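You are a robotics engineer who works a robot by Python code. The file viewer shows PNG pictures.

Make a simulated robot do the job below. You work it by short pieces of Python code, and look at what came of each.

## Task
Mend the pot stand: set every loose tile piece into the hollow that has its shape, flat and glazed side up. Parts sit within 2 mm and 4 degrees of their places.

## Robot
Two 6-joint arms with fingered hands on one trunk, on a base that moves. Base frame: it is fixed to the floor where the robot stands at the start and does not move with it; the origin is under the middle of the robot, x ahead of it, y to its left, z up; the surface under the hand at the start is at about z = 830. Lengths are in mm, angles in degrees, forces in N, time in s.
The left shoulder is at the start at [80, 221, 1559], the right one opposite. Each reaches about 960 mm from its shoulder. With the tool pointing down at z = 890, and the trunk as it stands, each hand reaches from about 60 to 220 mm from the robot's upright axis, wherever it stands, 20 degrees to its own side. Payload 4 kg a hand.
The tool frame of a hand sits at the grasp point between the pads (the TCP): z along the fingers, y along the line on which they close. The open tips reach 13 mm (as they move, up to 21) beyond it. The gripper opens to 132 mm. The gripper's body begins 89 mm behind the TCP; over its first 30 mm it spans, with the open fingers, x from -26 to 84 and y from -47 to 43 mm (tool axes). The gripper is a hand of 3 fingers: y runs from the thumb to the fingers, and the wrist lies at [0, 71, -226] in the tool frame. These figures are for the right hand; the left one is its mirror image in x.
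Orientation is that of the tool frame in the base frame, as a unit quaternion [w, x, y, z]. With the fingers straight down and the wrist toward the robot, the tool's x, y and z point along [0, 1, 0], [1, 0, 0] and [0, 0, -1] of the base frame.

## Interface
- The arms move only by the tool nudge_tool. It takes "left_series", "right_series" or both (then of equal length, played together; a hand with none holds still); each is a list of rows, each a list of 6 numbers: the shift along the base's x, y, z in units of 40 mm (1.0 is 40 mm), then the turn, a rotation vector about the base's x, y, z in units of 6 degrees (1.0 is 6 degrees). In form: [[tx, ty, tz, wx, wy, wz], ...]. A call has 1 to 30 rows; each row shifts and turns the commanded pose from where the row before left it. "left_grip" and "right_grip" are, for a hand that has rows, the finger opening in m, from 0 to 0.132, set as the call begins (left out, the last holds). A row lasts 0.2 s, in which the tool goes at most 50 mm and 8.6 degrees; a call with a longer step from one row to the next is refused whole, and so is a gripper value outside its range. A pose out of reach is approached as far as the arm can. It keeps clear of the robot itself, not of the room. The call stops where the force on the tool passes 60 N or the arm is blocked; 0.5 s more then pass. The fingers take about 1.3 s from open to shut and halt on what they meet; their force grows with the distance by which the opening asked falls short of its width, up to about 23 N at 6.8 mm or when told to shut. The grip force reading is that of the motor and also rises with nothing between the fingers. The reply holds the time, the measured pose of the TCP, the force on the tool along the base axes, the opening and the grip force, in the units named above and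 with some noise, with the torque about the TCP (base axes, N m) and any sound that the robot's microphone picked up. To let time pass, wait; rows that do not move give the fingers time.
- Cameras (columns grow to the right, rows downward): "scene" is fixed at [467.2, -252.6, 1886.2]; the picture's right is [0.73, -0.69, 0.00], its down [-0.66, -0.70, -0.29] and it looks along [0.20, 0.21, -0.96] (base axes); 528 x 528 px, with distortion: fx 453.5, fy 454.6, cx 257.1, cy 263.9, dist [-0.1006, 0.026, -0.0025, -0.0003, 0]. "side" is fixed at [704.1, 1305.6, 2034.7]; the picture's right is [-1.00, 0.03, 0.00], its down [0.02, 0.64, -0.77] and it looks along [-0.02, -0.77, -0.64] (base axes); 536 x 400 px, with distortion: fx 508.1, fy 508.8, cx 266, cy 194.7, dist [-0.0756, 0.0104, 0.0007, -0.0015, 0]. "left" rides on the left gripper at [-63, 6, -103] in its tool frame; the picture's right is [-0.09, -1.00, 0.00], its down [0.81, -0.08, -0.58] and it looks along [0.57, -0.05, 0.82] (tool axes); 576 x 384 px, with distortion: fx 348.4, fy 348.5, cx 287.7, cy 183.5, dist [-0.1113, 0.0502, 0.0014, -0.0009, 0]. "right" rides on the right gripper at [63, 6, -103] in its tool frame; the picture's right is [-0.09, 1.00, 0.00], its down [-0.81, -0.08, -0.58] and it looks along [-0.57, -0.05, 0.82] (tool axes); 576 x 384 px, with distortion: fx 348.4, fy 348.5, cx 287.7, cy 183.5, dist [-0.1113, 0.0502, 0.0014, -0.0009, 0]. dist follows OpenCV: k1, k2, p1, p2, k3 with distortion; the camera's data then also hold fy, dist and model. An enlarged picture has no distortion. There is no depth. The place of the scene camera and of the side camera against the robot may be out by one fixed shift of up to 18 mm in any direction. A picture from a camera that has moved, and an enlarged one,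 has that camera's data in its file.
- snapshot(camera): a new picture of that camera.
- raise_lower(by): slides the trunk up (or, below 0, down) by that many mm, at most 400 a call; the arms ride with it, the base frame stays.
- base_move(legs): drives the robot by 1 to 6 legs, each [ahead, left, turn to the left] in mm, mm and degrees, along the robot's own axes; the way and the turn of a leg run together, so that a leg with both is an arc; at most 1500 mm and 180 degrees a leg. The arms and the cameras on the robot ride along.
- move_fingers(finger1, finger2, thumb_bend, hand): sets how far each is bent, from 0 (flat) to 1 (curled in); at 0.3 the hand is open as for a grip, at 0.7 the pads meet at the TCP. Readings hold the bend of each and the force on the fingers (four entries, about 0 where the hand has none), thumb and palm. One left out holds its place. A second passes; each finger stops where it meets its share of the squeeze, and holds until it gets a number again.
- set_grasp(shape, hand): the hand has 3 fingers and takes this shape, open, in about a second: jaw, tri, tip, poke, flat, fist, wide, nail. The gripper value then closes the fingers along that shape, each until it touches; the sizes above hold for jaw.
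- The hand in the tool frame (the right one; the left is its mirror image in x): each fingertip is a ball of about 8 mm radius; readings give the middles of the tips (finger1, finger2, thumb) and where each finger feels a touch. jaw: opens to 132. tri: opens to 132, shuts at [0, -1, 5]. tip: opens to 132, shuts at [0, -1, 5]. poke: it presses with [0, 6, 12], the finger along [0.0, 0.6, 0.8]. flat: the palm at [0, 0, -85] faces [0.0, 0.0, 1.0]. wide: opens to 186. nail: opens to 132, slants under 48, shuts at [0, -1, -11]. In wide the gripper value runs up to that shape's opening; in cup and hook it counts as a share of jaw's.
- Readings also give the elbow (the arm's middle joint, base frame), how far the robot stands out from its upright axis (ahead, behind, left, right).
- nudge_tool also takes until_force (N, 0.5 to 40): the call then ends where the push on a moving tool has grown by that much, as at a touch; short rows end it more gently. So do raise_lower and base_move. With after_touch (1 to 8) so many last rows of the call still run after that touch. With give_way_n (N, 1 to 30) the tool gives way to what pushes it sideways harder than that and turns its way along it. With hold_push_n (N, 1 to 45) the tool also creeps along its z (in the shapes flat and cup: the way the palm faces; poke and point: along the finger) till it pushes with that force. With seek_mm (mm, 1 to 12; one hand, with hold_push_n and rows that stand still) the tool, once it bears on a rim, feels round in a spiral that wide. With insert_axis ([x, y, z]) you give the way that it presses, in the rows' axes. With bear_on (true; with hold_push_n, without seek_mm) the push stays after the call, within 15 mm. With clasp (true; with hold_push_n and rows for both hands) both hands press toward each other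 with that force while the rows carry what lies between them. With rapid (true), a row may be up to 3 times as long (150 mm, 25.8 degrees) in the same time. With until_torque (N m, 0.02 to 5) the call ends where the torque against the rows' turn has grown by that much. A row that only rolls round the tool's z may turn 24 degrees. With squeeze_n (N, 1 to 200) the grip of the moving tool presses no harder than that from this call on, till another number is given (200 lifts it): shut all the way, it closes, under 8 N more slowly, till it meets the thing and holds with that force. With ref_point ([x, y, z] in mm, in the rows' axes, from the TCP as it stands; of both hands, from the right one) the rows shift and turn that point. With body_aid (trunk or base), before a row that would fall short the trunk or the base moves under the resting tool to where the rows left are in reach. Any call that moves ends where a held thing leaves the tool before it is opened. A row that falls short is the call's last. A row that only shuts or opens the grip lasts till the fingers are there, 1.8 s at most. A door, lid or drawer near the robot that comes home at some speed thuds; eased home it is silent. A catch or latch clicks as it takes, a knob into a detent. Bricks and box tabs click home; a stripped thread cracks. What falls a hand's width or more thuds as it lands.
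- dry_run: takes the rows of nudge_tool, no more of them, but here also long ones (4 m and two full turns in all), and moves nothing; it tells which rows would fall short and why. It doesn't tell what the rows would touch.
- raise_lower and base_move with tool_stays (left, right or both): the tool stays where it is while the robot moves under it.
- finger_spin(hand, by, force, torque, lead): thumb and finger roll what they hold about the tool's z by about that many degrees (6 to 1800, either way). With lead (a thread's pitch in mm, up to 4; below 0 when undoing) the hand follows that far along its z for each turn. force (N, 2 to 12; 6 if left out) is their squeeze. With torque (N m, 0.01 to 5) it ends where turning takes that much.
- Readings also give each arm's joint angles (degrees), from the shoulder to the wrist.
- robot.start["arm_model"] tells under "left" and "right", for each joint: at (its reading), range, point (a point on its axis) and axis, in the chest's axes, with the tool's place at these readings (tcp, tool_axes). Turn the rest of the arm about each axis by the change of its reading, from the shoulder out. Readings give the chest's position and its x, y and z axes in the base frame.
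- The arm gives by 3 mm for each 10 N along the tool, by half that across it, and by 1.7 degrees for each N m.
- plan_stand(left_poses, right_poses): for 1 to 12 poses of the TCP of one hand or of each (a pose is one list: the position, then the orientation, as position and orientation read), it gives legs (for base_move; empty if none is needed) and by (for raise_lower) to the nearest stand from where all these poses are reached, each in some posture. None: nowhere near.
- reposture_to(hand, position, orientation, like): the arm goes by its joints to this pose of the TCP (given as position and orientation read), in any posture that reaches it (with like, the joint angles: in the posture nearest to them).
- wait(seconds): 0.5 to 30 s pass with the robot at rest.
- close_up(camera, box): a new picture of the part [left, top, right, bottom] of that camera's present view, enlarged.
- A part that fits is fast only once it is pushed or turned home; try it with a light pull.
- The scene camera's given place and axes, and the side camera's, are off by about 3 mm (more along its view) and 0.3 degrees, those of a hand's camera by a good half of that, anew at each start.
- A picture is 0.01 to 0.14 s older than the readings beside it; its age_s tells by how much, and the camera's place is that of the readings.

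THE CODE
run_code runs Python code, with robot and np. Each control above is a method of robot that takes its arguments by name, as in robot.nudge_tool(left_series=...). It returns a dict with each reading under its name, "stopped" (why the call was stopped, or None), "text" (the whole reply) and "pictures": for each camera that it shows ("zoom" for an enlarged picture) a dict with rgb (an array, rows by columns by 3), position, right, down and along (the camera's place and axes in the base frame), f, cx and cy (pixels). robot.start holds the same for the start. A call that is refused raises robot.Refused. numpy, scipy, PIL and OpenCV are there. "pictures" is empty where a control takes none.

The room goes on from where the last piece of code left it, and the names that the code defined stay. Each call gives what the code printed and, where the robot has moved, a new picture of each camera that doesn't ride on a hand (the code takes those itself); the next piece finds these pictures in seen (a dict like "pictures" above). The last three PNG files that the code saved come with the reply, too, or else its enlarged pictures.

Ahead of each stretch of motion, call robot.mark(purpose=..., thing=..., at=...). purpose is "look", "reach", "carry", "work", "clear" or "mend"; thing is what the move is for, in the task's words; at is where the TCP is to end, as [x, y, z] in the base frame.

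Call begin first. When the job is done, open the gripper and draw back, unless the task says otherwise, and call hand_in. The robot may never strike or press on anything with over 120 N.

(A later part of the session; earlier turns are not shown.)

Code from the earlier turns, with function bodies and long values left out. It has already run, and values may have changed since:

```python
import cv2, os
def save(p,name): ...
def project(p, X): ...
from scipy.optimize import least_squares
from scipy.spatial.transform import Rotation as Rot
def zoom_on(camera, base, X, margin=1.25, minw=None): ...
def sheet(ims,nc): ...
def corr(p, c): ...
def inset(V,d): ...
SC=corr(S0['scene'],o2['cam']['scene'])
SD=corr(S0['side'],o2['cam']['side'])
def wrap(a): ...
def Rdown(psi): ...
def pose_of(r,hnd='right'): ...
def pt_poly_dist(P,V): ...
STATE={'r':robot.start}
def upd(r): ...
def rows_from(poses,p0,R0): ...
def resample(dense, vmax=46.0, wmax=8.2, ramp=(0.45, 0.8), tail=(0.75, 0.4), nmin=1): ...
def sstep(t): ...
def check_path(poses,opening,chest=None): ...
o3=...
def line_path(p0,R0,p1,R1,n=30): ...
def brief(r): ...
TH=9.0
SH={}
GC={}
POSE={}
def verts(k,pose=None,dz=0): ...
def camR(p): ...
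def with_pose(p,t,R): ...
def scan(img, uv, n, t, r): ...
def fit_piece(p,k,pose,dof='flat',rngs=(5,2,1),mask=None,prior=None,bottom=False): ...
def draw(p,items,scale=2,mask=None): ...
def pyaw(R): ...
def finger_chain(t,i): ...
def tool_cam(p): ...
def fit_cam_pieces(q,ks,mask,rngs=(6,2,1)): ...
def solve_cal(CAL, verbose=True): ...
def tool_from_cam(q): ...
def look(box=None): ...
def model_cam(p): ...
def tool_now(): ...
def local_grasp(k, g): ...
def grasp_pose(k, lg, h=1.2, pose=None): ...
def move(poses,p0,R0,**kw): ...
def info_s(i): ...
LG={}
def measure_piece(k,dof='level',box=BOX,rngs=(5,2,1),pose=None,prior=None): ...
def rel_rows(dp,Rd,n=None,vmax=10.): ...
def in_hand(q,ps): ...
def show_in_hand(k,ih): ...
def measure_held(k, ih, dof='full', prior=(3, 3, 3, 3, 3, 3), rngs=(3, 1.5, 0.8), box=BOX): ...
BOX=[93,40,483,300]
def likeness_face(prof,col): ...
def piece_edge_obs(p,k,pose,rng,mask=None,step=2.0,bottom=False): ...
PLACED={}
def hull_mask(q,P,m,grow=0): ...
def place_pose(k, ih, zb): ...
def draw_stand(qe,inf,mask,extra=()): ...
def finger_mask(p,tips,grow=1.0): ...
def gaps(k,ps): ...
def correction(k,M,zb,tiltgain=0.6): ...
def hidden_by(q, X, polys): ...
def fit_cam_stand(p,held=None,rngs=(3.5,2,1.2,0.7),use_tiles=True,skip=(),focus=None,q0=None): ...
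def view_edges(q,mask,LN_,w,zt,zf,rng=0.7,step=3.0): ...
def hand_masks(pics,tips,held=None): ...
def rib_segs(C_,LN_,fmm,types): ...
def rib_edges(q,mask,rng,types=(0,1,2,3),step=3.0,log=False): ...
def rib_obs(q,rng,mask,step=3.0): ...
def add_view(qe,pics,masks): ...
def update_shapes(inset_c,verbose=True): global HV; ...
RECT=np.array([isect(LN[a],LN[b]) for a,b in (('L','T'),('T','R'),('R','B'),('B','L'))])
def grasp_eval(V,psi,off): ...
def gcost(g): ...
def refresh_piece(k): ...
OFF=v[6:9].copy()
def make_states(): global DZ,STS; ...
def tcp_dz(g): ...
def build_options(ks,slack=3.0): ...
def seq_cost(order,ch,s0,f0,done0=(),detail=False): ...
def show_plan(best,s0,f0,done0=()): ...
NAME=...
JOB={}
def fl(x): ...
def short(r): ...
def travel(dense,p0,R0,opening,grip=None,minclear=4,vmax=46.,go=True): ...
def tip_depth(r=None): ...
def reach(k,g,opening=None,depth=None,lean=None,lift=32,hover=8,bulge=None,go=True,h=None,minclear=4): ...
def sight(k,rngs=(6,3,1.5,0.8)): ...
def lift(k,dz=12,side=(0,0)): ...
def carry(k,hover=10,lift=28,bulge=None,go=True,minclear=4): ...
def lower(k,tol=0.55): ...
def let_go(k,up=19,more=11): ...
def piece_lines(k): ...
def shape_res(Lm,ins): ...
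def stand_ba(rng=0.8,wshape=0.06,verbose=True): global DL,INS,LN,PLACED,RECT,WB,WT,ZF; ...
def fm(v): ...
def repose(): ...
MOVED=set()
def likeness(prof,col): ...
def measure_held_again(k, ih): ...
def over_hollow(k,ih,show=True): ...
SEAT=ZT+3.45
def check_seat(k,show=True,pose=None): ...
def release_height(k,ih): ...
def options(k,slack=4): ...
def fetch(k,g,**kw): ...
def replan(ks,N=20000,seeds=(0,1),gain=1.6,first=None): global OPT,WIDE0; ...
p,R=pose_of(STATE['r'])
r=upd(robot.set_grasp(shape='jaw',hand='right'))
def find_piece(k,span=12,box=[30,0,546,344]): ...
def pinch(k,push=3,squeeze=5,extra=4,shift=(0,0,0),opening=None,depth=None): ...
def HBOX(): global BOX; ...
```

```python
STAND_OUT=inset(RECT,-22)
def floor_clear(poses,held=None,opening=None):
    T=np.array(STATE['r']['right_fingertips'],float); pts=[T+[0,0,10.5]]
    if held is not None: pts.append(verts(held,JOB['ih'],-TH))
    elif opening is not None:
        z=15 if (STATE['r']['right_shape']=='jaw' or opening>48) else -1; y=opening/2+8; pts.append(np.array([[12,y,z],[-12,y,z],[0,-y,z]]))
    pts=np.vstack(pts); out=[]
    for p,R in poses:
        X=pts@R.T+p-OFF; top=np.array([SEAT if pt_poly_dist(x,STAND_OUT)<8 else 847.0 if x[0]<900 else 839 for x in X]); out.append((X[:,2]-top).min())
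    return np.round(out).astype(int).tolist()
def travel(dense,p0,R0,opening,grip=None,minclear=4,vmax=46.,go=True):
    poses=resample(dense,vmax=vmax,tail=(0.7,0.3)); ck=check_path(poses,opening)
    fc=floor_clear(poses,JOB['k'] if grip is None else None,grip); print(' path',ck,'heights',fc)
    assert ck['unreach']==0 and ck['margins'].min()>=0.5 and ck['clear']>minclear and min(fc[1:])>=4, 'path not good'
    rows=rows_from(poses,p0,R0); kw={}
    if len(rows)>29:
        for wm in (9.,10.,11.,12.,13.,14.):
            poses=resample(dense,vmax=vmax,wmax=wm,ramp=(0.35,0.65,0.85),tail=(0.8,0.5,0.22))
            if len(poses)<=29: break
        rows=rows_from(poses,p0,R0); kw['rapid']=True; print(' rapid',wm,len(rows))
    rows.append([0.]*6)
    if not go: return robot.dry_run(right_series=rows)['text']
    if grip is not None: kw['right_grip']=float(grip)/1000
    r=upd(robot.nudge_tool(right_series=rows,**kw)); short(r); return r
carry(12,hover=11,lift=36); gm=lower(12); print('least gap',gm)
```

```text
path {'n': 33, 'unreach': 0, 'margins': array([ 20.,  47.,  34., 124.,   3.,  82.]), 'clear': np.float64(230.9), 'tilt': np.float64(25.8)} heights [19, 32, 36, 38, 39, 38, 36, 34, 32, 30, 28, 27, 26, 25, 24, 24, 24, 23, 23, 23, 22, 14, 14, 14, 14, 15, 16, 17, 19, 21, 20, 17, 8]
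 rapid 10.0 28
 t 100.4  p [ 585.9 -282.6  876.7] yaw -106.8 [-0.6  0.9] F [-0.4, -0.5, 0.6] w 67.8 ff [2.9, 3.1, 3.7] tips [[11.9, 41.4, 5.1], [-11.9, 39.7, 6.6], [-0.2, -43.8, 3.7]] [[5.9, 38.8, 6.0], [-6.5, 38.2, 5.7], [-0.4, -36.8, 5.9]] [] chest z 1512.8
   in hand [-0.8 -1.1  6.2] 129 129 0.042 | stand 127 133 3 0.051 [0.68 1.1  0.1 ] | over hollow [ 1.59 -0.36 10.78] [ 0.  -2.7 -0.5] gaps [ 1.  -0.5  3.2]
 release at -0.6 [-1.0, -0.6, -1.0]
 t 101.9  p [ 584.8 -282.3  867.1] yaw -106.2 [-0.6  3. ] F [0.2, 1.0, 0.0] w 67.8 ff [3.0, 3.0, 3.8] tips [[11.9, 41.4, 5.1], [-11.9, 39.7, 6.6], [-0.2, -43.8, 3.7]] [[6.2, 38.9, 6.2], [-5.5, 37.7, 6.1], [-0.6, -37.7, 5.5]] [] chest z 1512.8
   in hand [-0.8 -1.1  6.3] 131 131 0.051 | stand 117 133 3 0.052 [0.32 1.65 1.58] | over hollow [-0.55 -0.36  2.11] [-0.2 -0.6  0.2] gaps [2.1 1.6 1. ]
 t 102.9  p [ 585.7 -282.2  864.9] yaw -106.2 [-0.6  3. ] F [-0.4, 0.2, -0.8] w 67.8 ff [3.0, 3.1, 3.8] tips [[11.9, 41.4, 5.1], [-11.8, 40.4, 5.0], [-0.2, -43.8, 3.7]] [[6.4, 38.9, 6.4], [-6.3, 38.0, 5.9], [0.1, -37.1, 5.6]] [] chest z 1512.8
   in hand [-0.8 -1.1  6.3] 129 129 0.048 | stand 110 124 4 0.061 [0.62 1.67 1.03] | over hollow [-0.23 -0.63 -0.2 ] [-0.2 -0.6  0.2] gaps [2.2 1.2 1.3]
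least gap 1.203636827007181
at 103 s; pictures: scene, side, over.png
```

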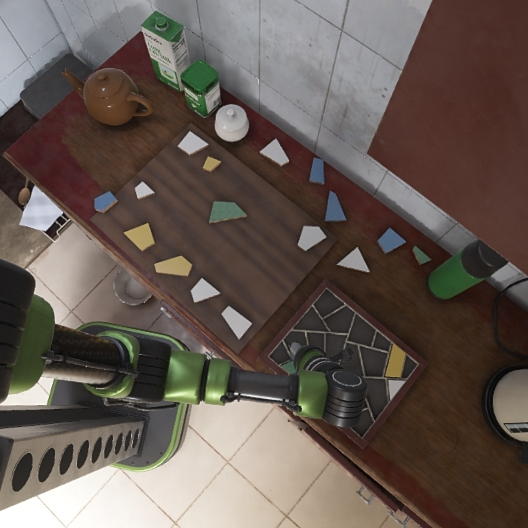

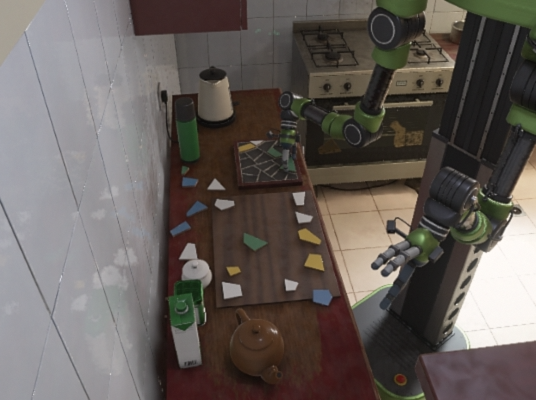

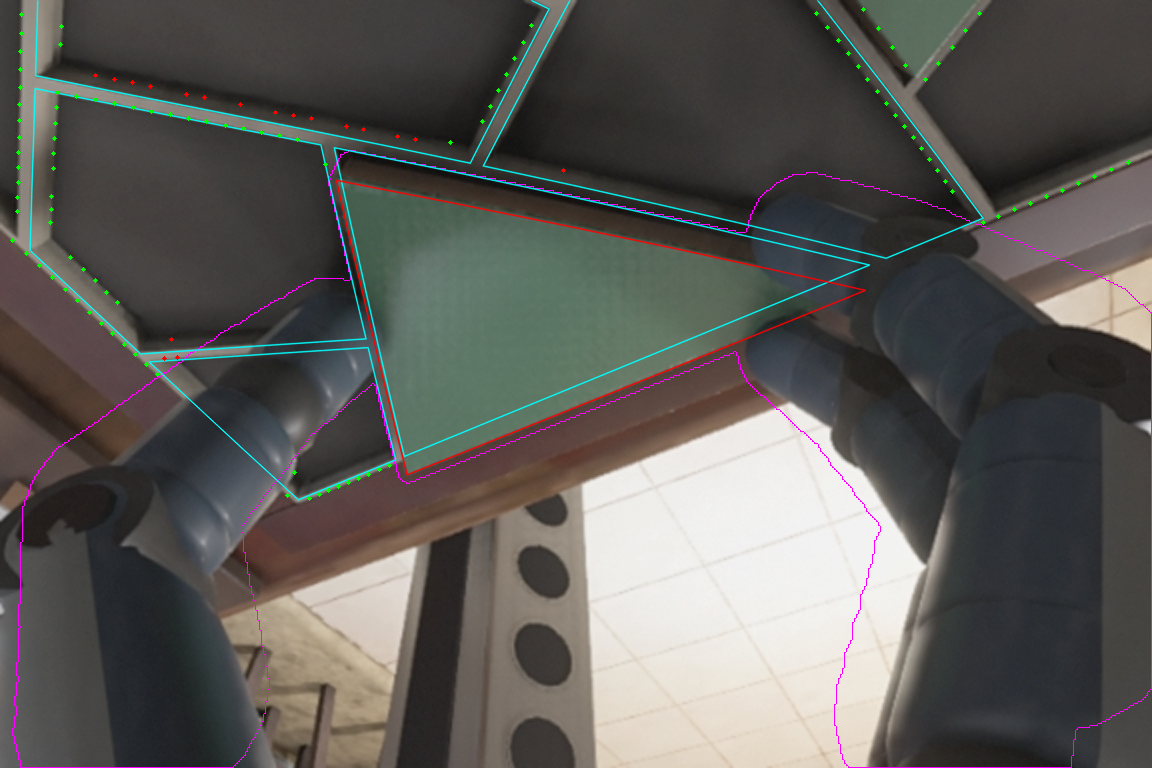

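```python
let_go(12,more=16)
```

```text
t 104.9  p [ 584.9 -282.2  884.5] yaw -106.2 [-0.6  3. ] F [0.1, -0.4, -0.2] w 88.0 ff [0.0, 0.0, 0.0] tips [[12.5, 52.0, 6.2], [-12.5, 50.9, 6.0], [-0.2, -52.0, 3.9]]  [] chest z 1512.8
  stand 167 187 2 0.065 | free fit corner heights [ 0.4  2.7 -0.6] {'n': 120, 'nall': 125, 'rms': 0.043, 'edges': [32, 45, 43]}
  flat fit [-0.72 -0.28] 0.61 gaps [1.84 1.47 0.44] 124 125 0.121 CHECK
at 105 s; pictures: scene, side, seat.png
```

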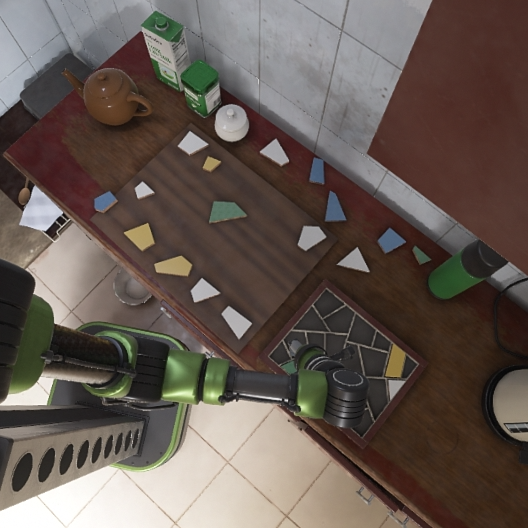

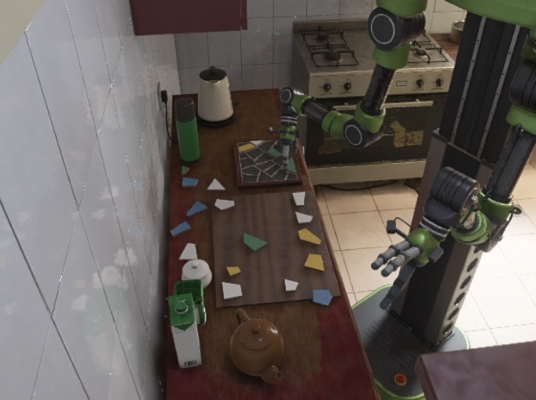

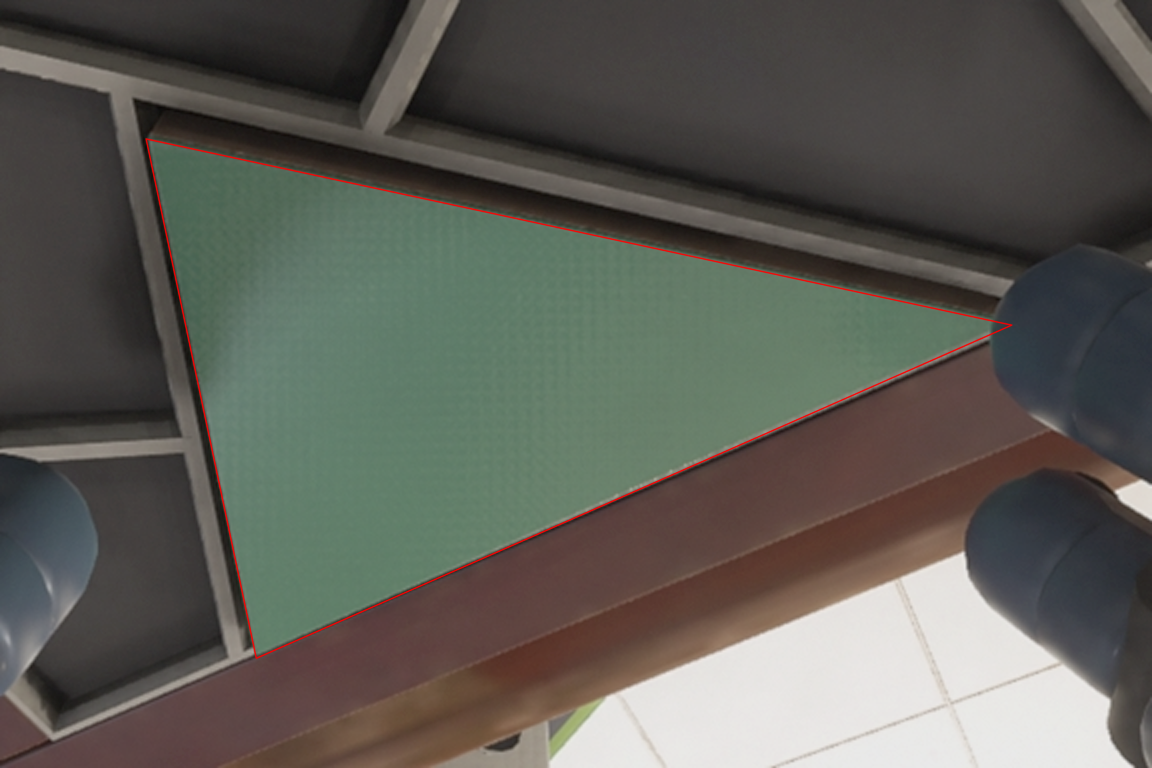

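```python
def fetch(k,g,**kw):
    if STATE['r']['right_shape']=='jaw' and 'lean' not in kw:
        a=np.degrees(0.7/(g['width']+17)); kw['lean']=Rdown(g['psi'])[:,0]*-a      # thumb a little lower
    reach(k,g,**kw)
    if not sight(k): print('LOOK'); return False
    if np.linalg.norm((JOB['ps'][0]-POSE[k][0])[:2])>5.5: print('SHIFTED'); return False
    pinch(k); ok=lift(k); print('lift ok',ok); return ok
Rt_=Rot.from_rotvec(np.radians(Rdown(0)[:,0]*-1)).as_matrix()@Rdown(0); print('thumb height',(Rt_@[0,-40,0])[2],'finger',(Rt_@[0,40,0])[2])
O=options(10,1.5)
fetch(10,O[0]['g'],opening=92)
```

```text
thumb height -0.6980962574913405 finger 0.6980962574913405
#0 S psi -54 off 1.0 t0 f8 w75 dy-0.3 mg9 c4.1 cl102 phi -66->-82 A 1438-1588 1333-1558 B 1498-1588 1288-1453 [14, 16]
#1 S psi -52 off 0.0 t2 f10 w75 dy-2.3 mg7 c5.0 cl102 phi -64->-80 A 1453-1588 1348-1558 B 1498-1588 1303-1453 [14, 16]
#2 S psi -58 off 4.0 t4 f4 w75 dy-0.5 mg10 c5.3 cl101 phi -70->-86 A 1423-1588 1303-1558 B 1468-1588 1273-1468 [14, 16]
#3 F psi -136 off 0.0 t2 f14 w46 dy-5.8 mg22 c5.4 cl120 phi -153->-171 A 1258-1588 1513-1588 B 1258-1588 1288-1543 [7, 15, 18]
 path {'n': 12, 'unreach': 0, 'margins': array([ 21.,  62.,  49., 127.,   4.,  99.]), 'clear': np.float64(105.9), 'tilt': np.float64(4.1)} heights [17, 19, 24, 23, 23, 28, 28, 28, 28, 27, 18, 5]
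 t 107.9  p [725.1 125.9 868.1] yaw -54.5 [-0.3 -0.2] F [-0.5, -0.5, -0.2] w 93.4 ff [0.1, 0.1, 0.1] tips [[11.7, 52.7, 5.8], [-12.0, 53.4, 6.3], [-0.3, -55.1, 4.6]]  [] chest z 1513.6
 piece moved by [ 1.1  0.8 -1. ] 0.3 {'n': 145, 'nall': 159, 'rms': 0.076, 'edges': [30, 42, 46, 27]}
 down [  0.4  -1.  -17.1]
 t 110.2 STOP stopped in row 9 (right hand): the force on the tool changed by as muc p [726.8 124.7 851.3] yaw -53.5 [-0.4 -0.1] F [0.4, 0.6, -0.5] w 93.4 ff [0.1, 0.1, 0.1] tips [[11.7, 52.7, 5.8], [-12.0, 53.4, 6.3], [-0.3, -55.1, 4.6]]  [] chest z 1513.4
 t 111.9  p [726.4 124.9 851.4] yaw -53.5 [-0.3 -0.2] F [-0.8, -0.9, 4.4] w 73.4 ff [1.1, 3.0, 2.3] tips [[12.0, 45.9, 4.7], [-12.2, 44.9, 4.5], [-0.3, -46.9, 4.2]] [[9.1, 44.6, 10.9], [-9.0, 44.0, 11.8], [-0.2, -46.0, 10.8]] [] chest z 1513.9
grasp point in tool [-1.03 -0.77  5.82] turn [ 0.19 -0.07 -0.21]
grasp point in tool [-0.99 -0.56  5.66] turn [0.93 0.48 0.18]
   {'n': 123, 'nall': 127, 'rms': 0.061, 'edges': [35, 29, 38, 21]}
 t 112.9  p [727.3 124.6 861.8] yaw -53.6 [-0.2 -0.1] F [0.5, 0.2, 0.2] w 68.7 ff [0.0, 0.0, 0.0] tips [[11.9, 47.4, 5.0], [-12.3, 33.0, 6.2], [-0.3, -46.9, 4.2]]  [] chest z 1513.8
grasp point in tool [-0.12 -1.65 15.78] turn [ 0.93  0.46 -0.81]
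   {'n': 133, 'nall': 142, 'rms': 0.067, 'edges': [33, 35, 38, 27]}
lift ok False
at 113 s; pictures: scene, side, sight.png, held.png
```

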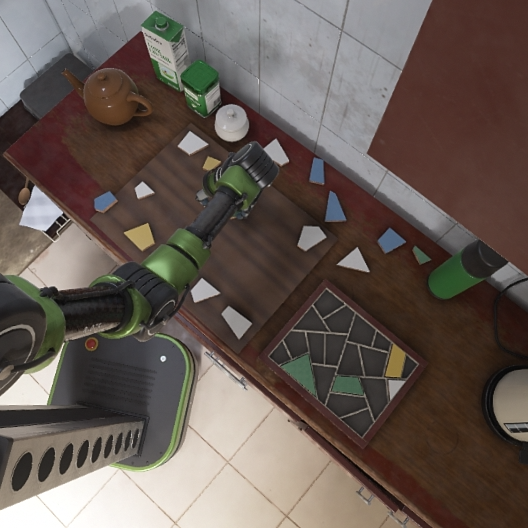

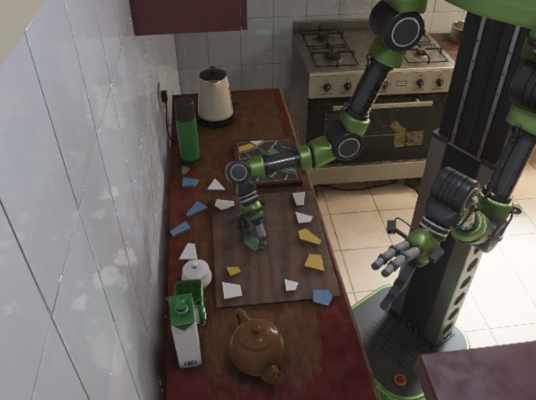

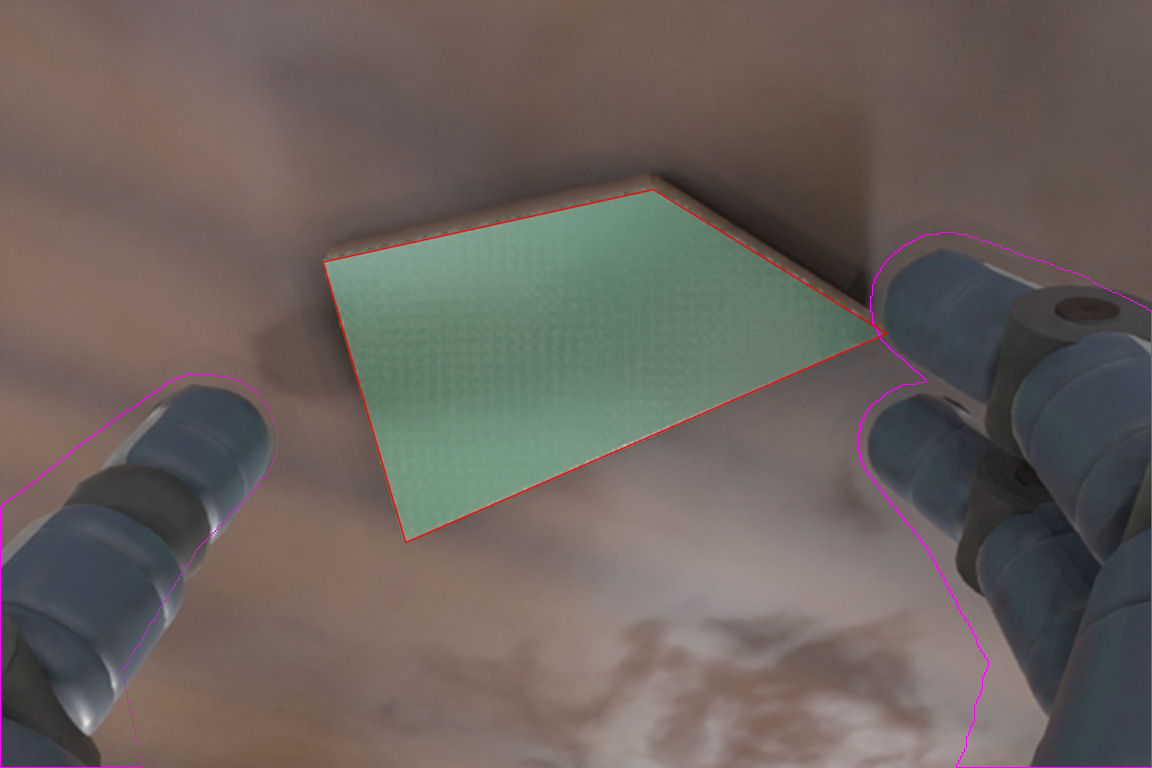

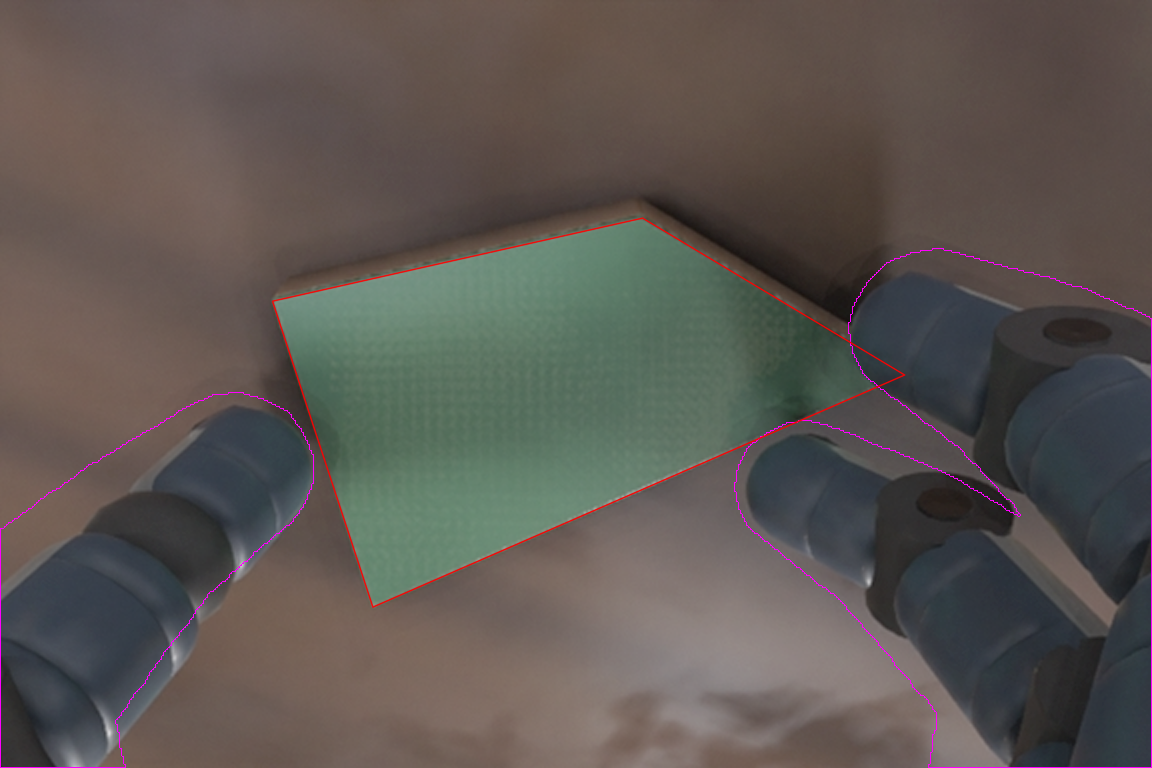

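```python
def squeezed(r,need=3.0):
    ff=r['right_finger forces']; tc=r.get('right_touch') or [None]*3; T=np.array(r['right_fingertips'])
    if any(t is None for t in tc): return False
    return ff[4]>need and ff[0]+ff[1]>need and (tc[2][1]-T[2,1])>3.5
def pinch(k,push=2.2,squeeze=5,extra=4,shift=(0,0,0),opening=None,depth=None,first=0):
    ps,pt,Rt=JOB['ps'],JOB['pt'],JOB['Rt']; depth=depth or (14.3 if STATE['r']['right_shape']=='jaw' else -1.2); pg,Rg=grasp_pose(k,LG[k],h=0,pose=ps); pg=pg+Rg[:,2]*(13-depth)
    if JOB['lean'] is not None: Rl=Rot.from_rotvec(np.radians(JOB['lean'])).as_matrix(); c=pg+Rg[:,2]*(depth-9); pg=c+Rl@(pg-c); Rg=Rl@Rg
    dp=pg+np.array(shift)-pt; print(' down',np.round(dp,1)); assert np.linalg.norm(dp[:2])<9 and -45<dp[2]<0
    rv=np.degrees(Rot.from_matrix(Rg@Rt.T).as_rotvec()); d=dp[2]+3; kw={} if opening is None else dict(right_grip=opening/1000)
    rows=[[0.]*6]*first+[fl(np.r_[dp[:2]*0.7/40,d*0.2/40,rv*0.7/6]),fl(np.r_[dp[:2]*0.3/40,d*0.25/40,rv*0.3/6]),[0,0,float(d*0.3/40),0,0,0],[0,0,float(d*0.25/40),0,0,0]]+[[0,0,-1.5/40,0,0,0]]*int(np.ceil((3+extra)/1.5))
    r=upd(robot.nudge_tool(right_series=rows,until_force=3,**kw)); short(r)
    r=upd(robot.nudge_tool(right_series=[[0,0,0,0,0,0]],right_grip=0.0,squeeze_n=squeeze,hold_push_n=push)); short(r)
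    for i in range(2):
        if squeezed(r): break
        r=upd(robot.nudge_tool(right_series=[[0,0,0,0,0,0]]*4,hold_push_n=1.2)); short(r)
    T=np.array(r['right_fingertips']); mid=(T[:2,1].mean()+T[2,1])/2; y=pose_of(r)[1][:,1]
    pt2,_=tool_from_cam(model_cam(look())); c=ps[1]@np.r_[LG[k]['c'],0]+ps[0]; ps=(ps[0]+y*(mid-(c-pt2)@y),ps[1])
    q,m,ps3,info=measure_piece(k,'level',pose=ps,box=HBOX(),rngs=(6,3,1.5,0.8)); ih=in_hand(q,ps3); JOB['ih0']=ih
    tq,m,ih,info=measure_held(k,ih,box=HBOX()); show_in_hand(k,ih); print('  ',info_s(info),'grip force',r['right_finger_force']); JOB['ih']=ih; JOB['ih0f']=ih
    save(draw(tq,[(verts(k,ih),(255,0,0))],2,m),'held.png'); return squeezed(r)
def fetch(k,g,**kw):
    if STATE['r']['right_shape']=='jaw' and 'lean' not in kw:
        a=np.degrees(0.7/(g['width']+17)); kw['lean']=Rdown(g['psi'])[:,0]*-a      # thumb a little lower
    reach(k,g,**kw)
    if not sight(k): print('LOOK'); return False
    if np.linalg.norm((JOB['ps'][0]-POSE[k][0])[:2])>5.5: print('SHIFTED'); return False
    if not pinch(k): print('NO SQUEEZE'); return False
    ok=lift(k); print('lift ok',ok); return ok
print(sight(10))
robot.mark(purpose='mend',thing=NAME[10],at=fl(grasp_pose(10,LG[10],pose=JOB['ps'])[0]+OFF))
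ok=pinch(10,opening=88,first=3); print(ok)
if ok: print('lift ok',lift(10))
```

```text
piece moved by [ 1.4  1.4 -1.8] 1.4 {'n': 107, 'nall': 116, 'rms': 0.089, 'edges': [31, 29, 28, 19]}
True
 down [ -0.4   1.1 -10.3]
 t 118.7 STOP stopped in row 12 (right hand): the force on the tool changed by as mu p [726.3 126.6 852.1] yaw -52.5 [-0.3 -0.1] F [-0.4, 0.2, 0.4] w 88.7 ff [0.6, 0.0, 0.0] tips [[12.3, 52.5, 4.9], [-11.7, 52.5, 4.6], [-0.1, -52.8, 3.8]] [[12.0, 54.8, 13.8], None, None] [] chest z 1512.6
 t 120.6  p [726.2 125.5 852.6] yaw -52.5 [-0.4 -0.1] F [-0.1, -1.2, 4.9] w 72.3 ff [0.9, 3.9, 2.4] tips [[10.7, 45.4, 4.3], [-11.5, 39.7, 5.0], [-0.1, -46.3, 3.6]] [[7.2, 42.3, 6.6], [-10.0, 40.2, 12.3], [0.9, -47.3, 9.9]] [] chest z 1514.4
 t 121.6  p [726.3 125.2 852.9] yaw -52.4 [-0.4 -0.1] F [-0.3, -0.5, 1.4] w 69.9 ff [2.7, 3.8, 4.0] tips [[12.0, 44.6, 5.0], [-11.7, 37.7, 6.0], [-0.1, -45.7, 4.0]] [[6.1, 39.6, 5.4], [-7.9, 36.6, 10.6], [0.4, -38.7, 5.4]] [] chest z 1512.7
grasp point in tool [-0.07 -1.89  5.67] turn [1.07 0.72 0.02]
   {'n': 114, 'nall': 119, 'rms': 0.048, 'edges': [33, 29, 35, 17]} grip force 4.8
True
 t 122.6  p [727.4 126.3 863.4] yaw -52.4 [-0.3 -0.1] F [-0.4, 0.7, -0.5] w 69.5 ff [2.8, 2.5, 4.2] tips [[12.0, 44.6, 5.0], [-11.7, 37.7, 6.0], [-0.1, -45.7, 4.0]] [[7.2, 40.3, 6.4], [-6.9, 35.7, 6.1], [-0.3, -38.3, 4.6]] [] chest z 1512.7
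grasp point in tool [ 0.07 -1.96  5.6 ] turn [ 0.89  1.4  -0.09]
   {'n': 128, 'nall': 128, 'rms': 0.047, 'edges': [48, 28, 35, 17]}
lift ok True
at 123 s; pictures: scene, side, sight.png, held.png
```

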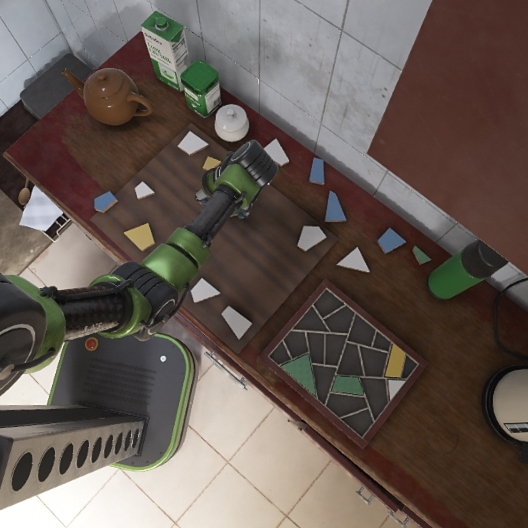

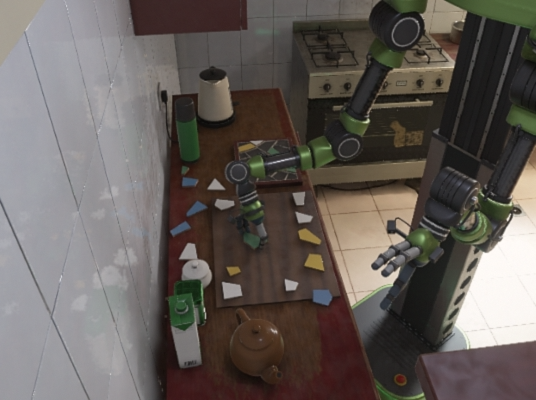

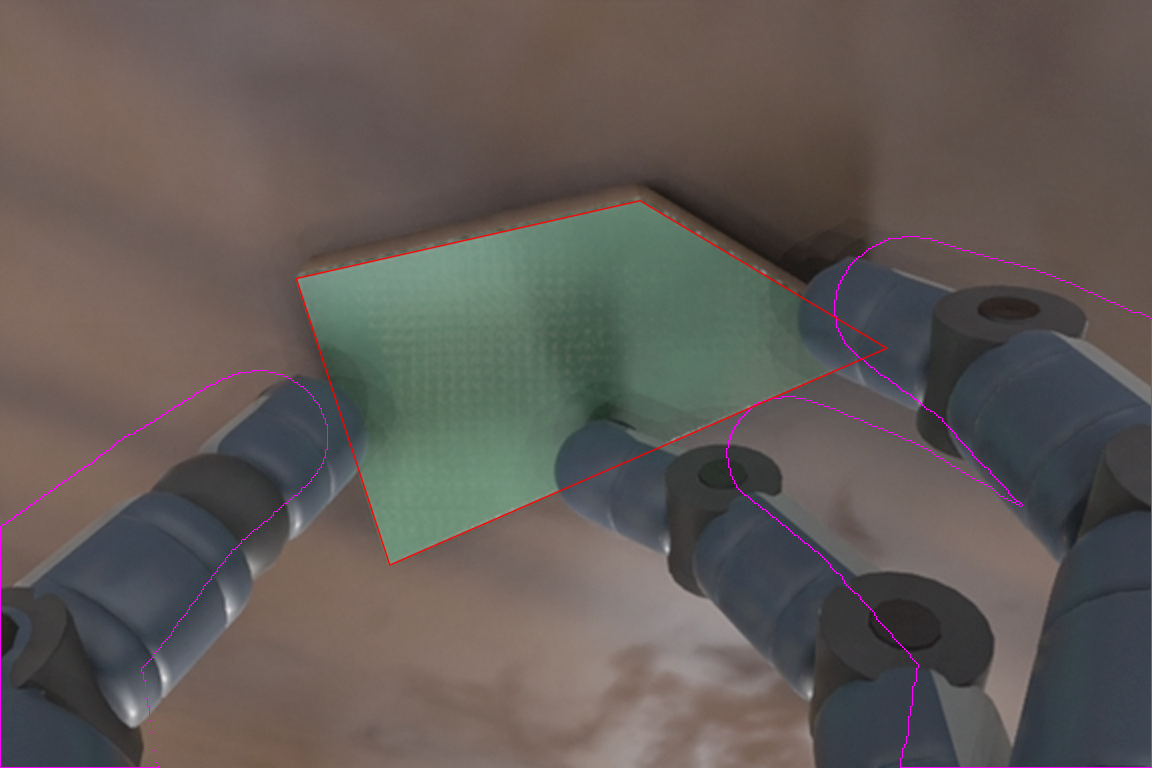

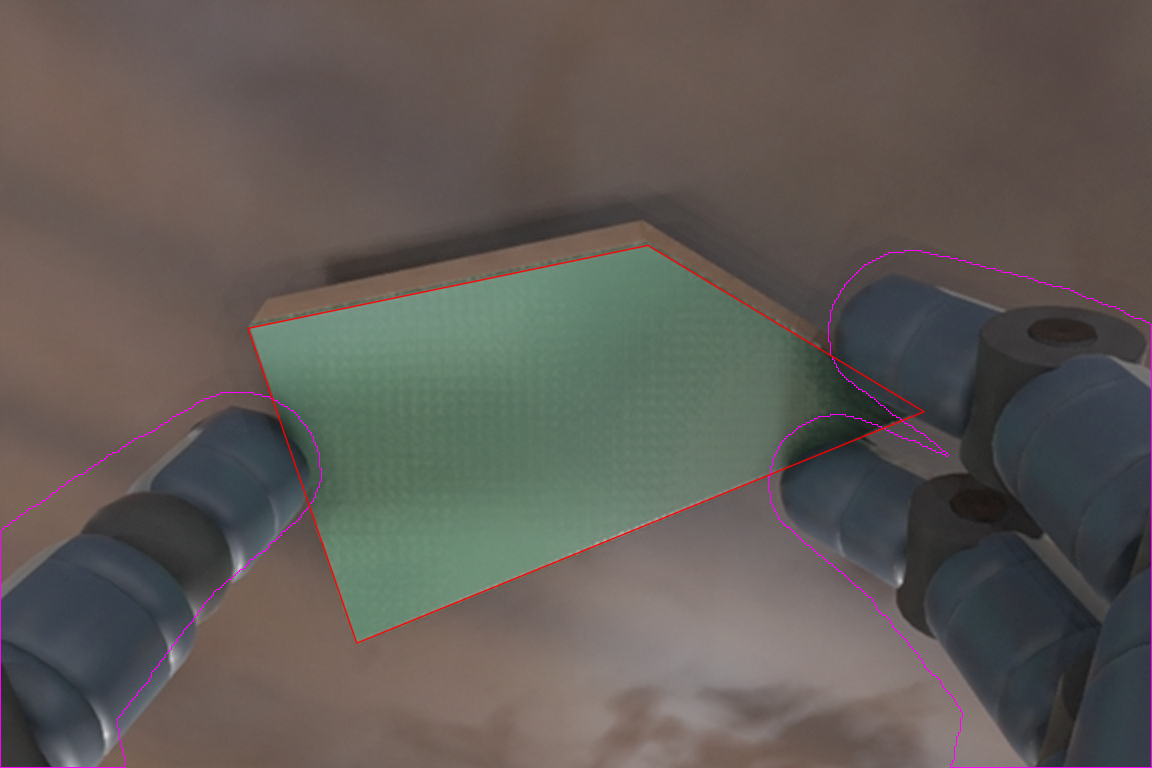

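```python
def fixed_views(k):
    X=verts(k,PLACED[k]); return [corr(zoom_on(c,b,X),o3['cam'][c]) for c,b in (('scene',SC),('side',SD))]
def fit_multi(views,k,pose,rngs=(3,1.5,1),masks=None):
    t0,R0=pose; mk=lambda v:(t0+v[:3],Rot.from_rotvec(np.radians(v[3:])).as_matrix()@R0); v=np.zeros(6); masks=masks or [None]*len(views)
    for rng in rngs:
        obs_=[piece_edge_obs(q,k,mk(v),rng,m) for q,m in zip(views,masks)]; D=[(q,)+tuple(np.array([o[i] for o in ob]) for i in range(4)) for q,ob in zip(views,obs_) if len(ob)>3]
        def f(v):
            t,R=mk(v); return np.concatenate([((project(q,Pl@R.T+t)-e)*n).sum(1)*np.linalg.norm(t-q['position'])/q['f']/0.15 for q,Pl,e,n,_ in D]+[v/5])
        v=least_squares(f,v,loss='cauchy',f_scale=1.5).x
    res=np.abs(f(v)[:-6])*0.15; i=0; cnt=[]
    for q,Pl,e,n,ei in D: g_=res[i:i+len(Pl)]<0.35; cnt.append([int((g_&(ei==j)).sum()) for j in range(len(SH[k]))]); i+=len(Pl)
    return mk(v),cnt
def stereo_check(ks):
    ims=[]
    for k in ks:
        vs=fixed_views(k); ps,cnt=fit_multi(vs,k,PLACED[k])
        print(k,'offset',np.round(ps[0][:2]-GC[k],2),'yaw %.1f'%pyaw(ps[1]),'corner heights',np.round(verts(k,ps)[:,2]-SEAT,1),cnt)
        for q in vs:
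            im=draw(q,[(verts(k,ps),(255,0,0))],2); c=(project(q,ps[0])[0]*2).astype(int); hw=int(np.ptp(project(q,verts(k,ps)),axis=0).max()*1.2+30)
            im=cv2.copyMakeBorder(im,700,700,700,700,cv2.BORDER_CONSTANT)[c[1]+700-hw:c[1]+700+hw,c[0]+700-hw:c[0]+700+hw]; ims.append(cv2.resize(im,(400,400),interpolation=cv2.INTER_AREA))
    save(sheet(ims,4),'stereo.png')
stereo_check([12,7])
carry(10,hover=11); gm=lower(10); print('least gap',gm)
```

```text
12 offset [ 0.02 -0.3 ] yaw 0.8 corner heights [ 1.7  0.4 -1.8] [[32, 46, 49], [24, 1, 5]]
7 offset [-0.05  0.35] yaw 0.4 corner heights [1.2 0.4 1.4 1.8] [[18, 34, 16, 22], [15, 25, 0, 10]]
 path {'n': 15, 'unreach': 0, 'margins': array([ 15.,  71.,  52., 126.,   8.,  91.]), 'clear': np.float64(81.5), 'tilt': np.float64(1.7)} heights [18, 27, 30, 30, 30, 30, 23, 23, 23, 23, 23, 23, 22, 17, 7]
 t 126.5  p [ 663.  -428.5  878.3] yaw -138.2 [0.3 2. ] F [0.3, -0.2, -0.9] w 69.1 ff [2.6, 2.3, 3.7] tips [[12.0, 44.6, 5.0], [-12.7, 38.0, 6.1], [-0.1, -45.7, 4.0]] [[7.4, 40.0, 6.8], [-6.5, 35.5, 6.2], [0.1, -38.9, 5.9]] [] chest z 1513.1
   in hand [ 0.4 -1.9  5.7] 125 126 0.102 | stand 390 321 145 0.104 [0.68 1.79 0.49] | over hollow [-0.95 -1.23 11.15] [-0.8  0.7  0.2] gaps [1.5 0.3 1.2 3.3]
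 release at 0.0 [0.0, -1.0, -1.0]
 t 127.3  p [ 663.9 -425.8  868.7] yaw -138.2 [1.1 1.4] F [0.7, 0.0, -0.8] w 69.1 ff [2.6, 2.3, 3.7] tips [[12.0, 44.6, 5.0], [-12.7, 38.0, 6.1], [-0.1, -45.7, 4.0]] [[6.6, 39.3, 5.8], [-6.3, 34.8, 5.6], [-0.3, -39.1, 5.8]] [] chest z 1513.1
   in hand [ 0.3 -1.9  6. ] 122 122 0.072 | stand 370 301 140 0.098 [0.27 1.84 0.33] | over hollow [-0.12  0.53  1.85] [-0.1 -0.4 -0. ] gaps [2.  2.2 1.3 1.3]
 t 128.2  p [ 664.1 -426.4  865.5] yaw -138.2 [1.1 1.4] F [-0.3, -0.1, 0.4] w 69.1 ff [3.2, 2.3, 3.7] tips [[12.0, 44.6, 5.0], [-12.7, 38.0, 6.1], [-0.1, -45.7, 4.0]] [[8.4, 41.0, 7.1], [-6.0, 34.7, 5.8], [0.0, -39.2, 6.6]] [] chest z 1513.1
   in hand [ 0.3 -1.9  6. ] 132 132 0.075 | stand 358 296 137 0.096 [ 1.64  2.06 -0.06] | over hollow [-0.37  0.3  -0.45] [ 0.2 -0.3  0. ] gaps [2.1 2.  1.2 1.7]
least gap 1.1930770658771475
at 128 s; pictures: scene, side, stereo.png, over.png
```

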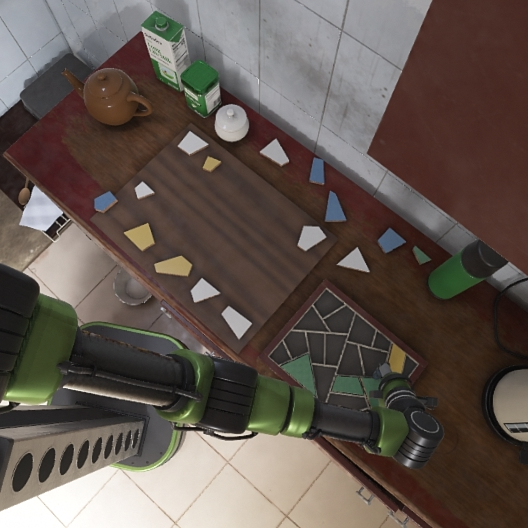

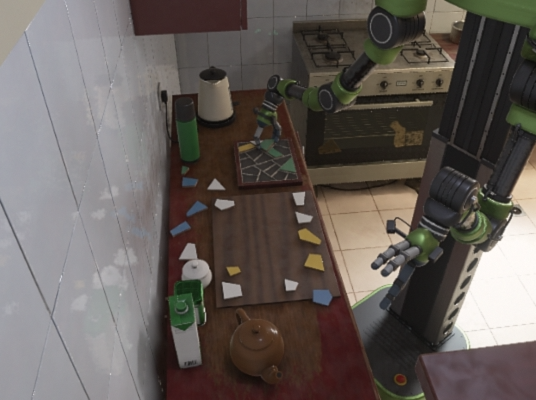

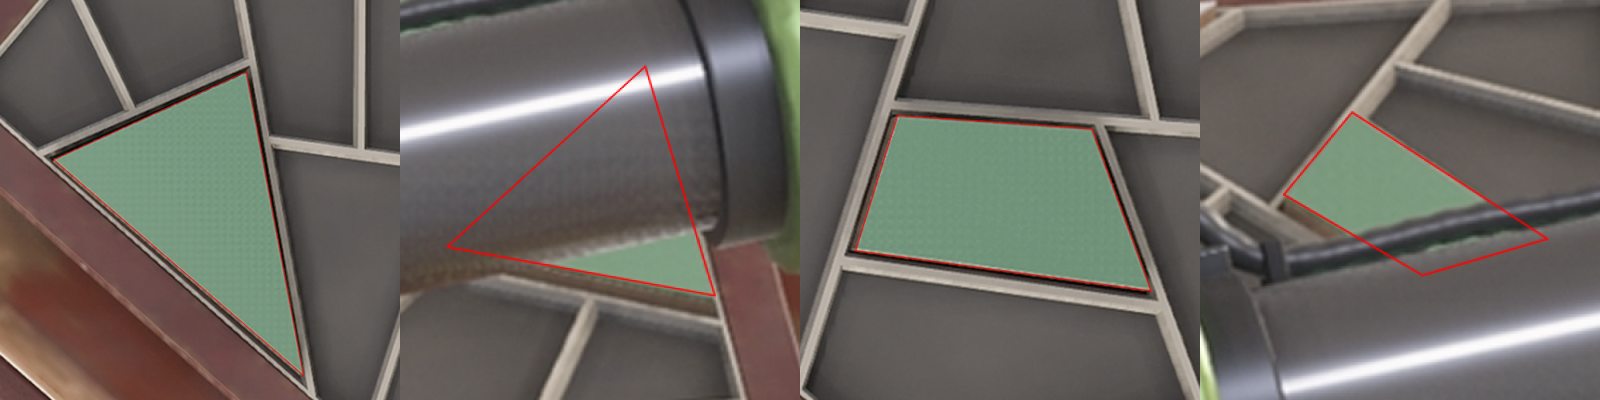

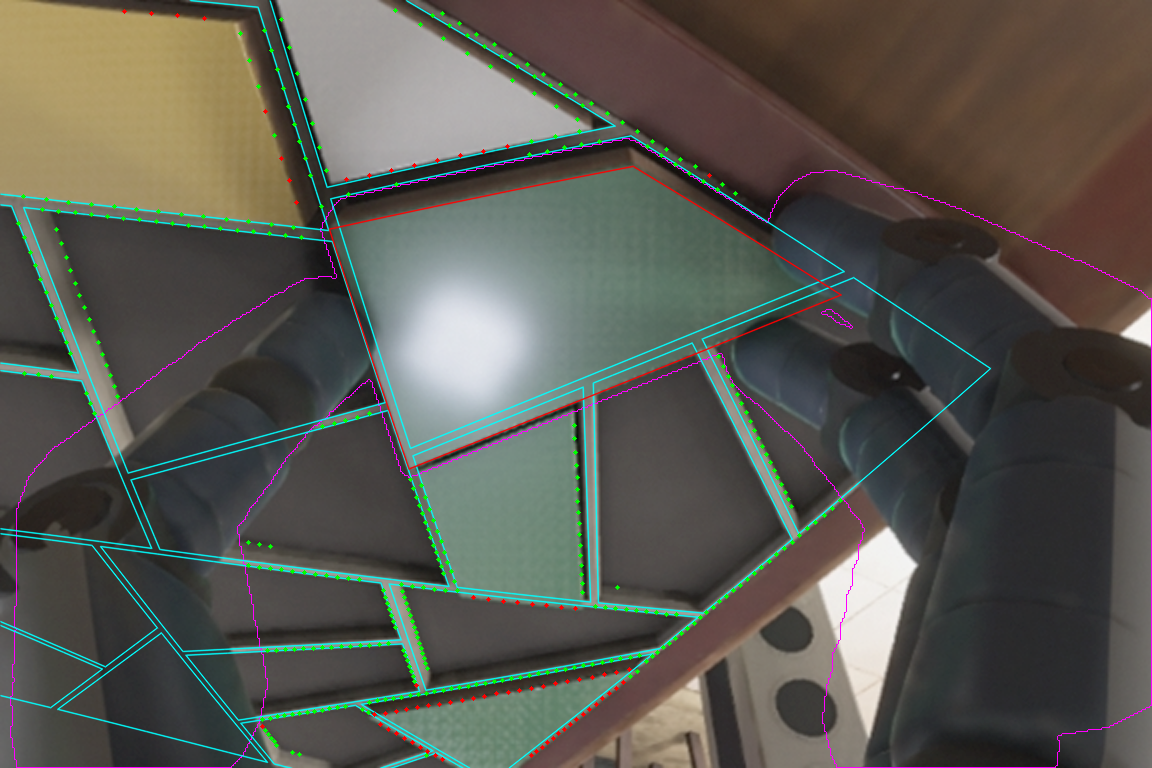

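```python
let_go(10,more=16)
```

```text
t 130.5  p [ 663.6 -424.4  883.3] yaw -138.2 [1.1 1.4] F [-0.3, 0.0, 0.8] w 87.9 ff [0.0, 0.0, 0.0] tips [[12.1, 52.6, 5.3], [-11.1, 51.0, 4.6], [0.7, -53.4, 4.4]]  [] chest z 1513.1
  stand 452 396 152 0.108 | free fit corner heights [ 0.6  0.1 -0.7 -0.2] {'n': 118, 'nall': 118, 'rms': 0.024, 'edges': [24, 21, 46, 27]}
  flat fit [0.18 1.07] 0.17 gaps [2.17 2.56 1.2  0.73] 118 118 0.122 SEATED
at 130 s; pictures: scene, side, seat.png
```

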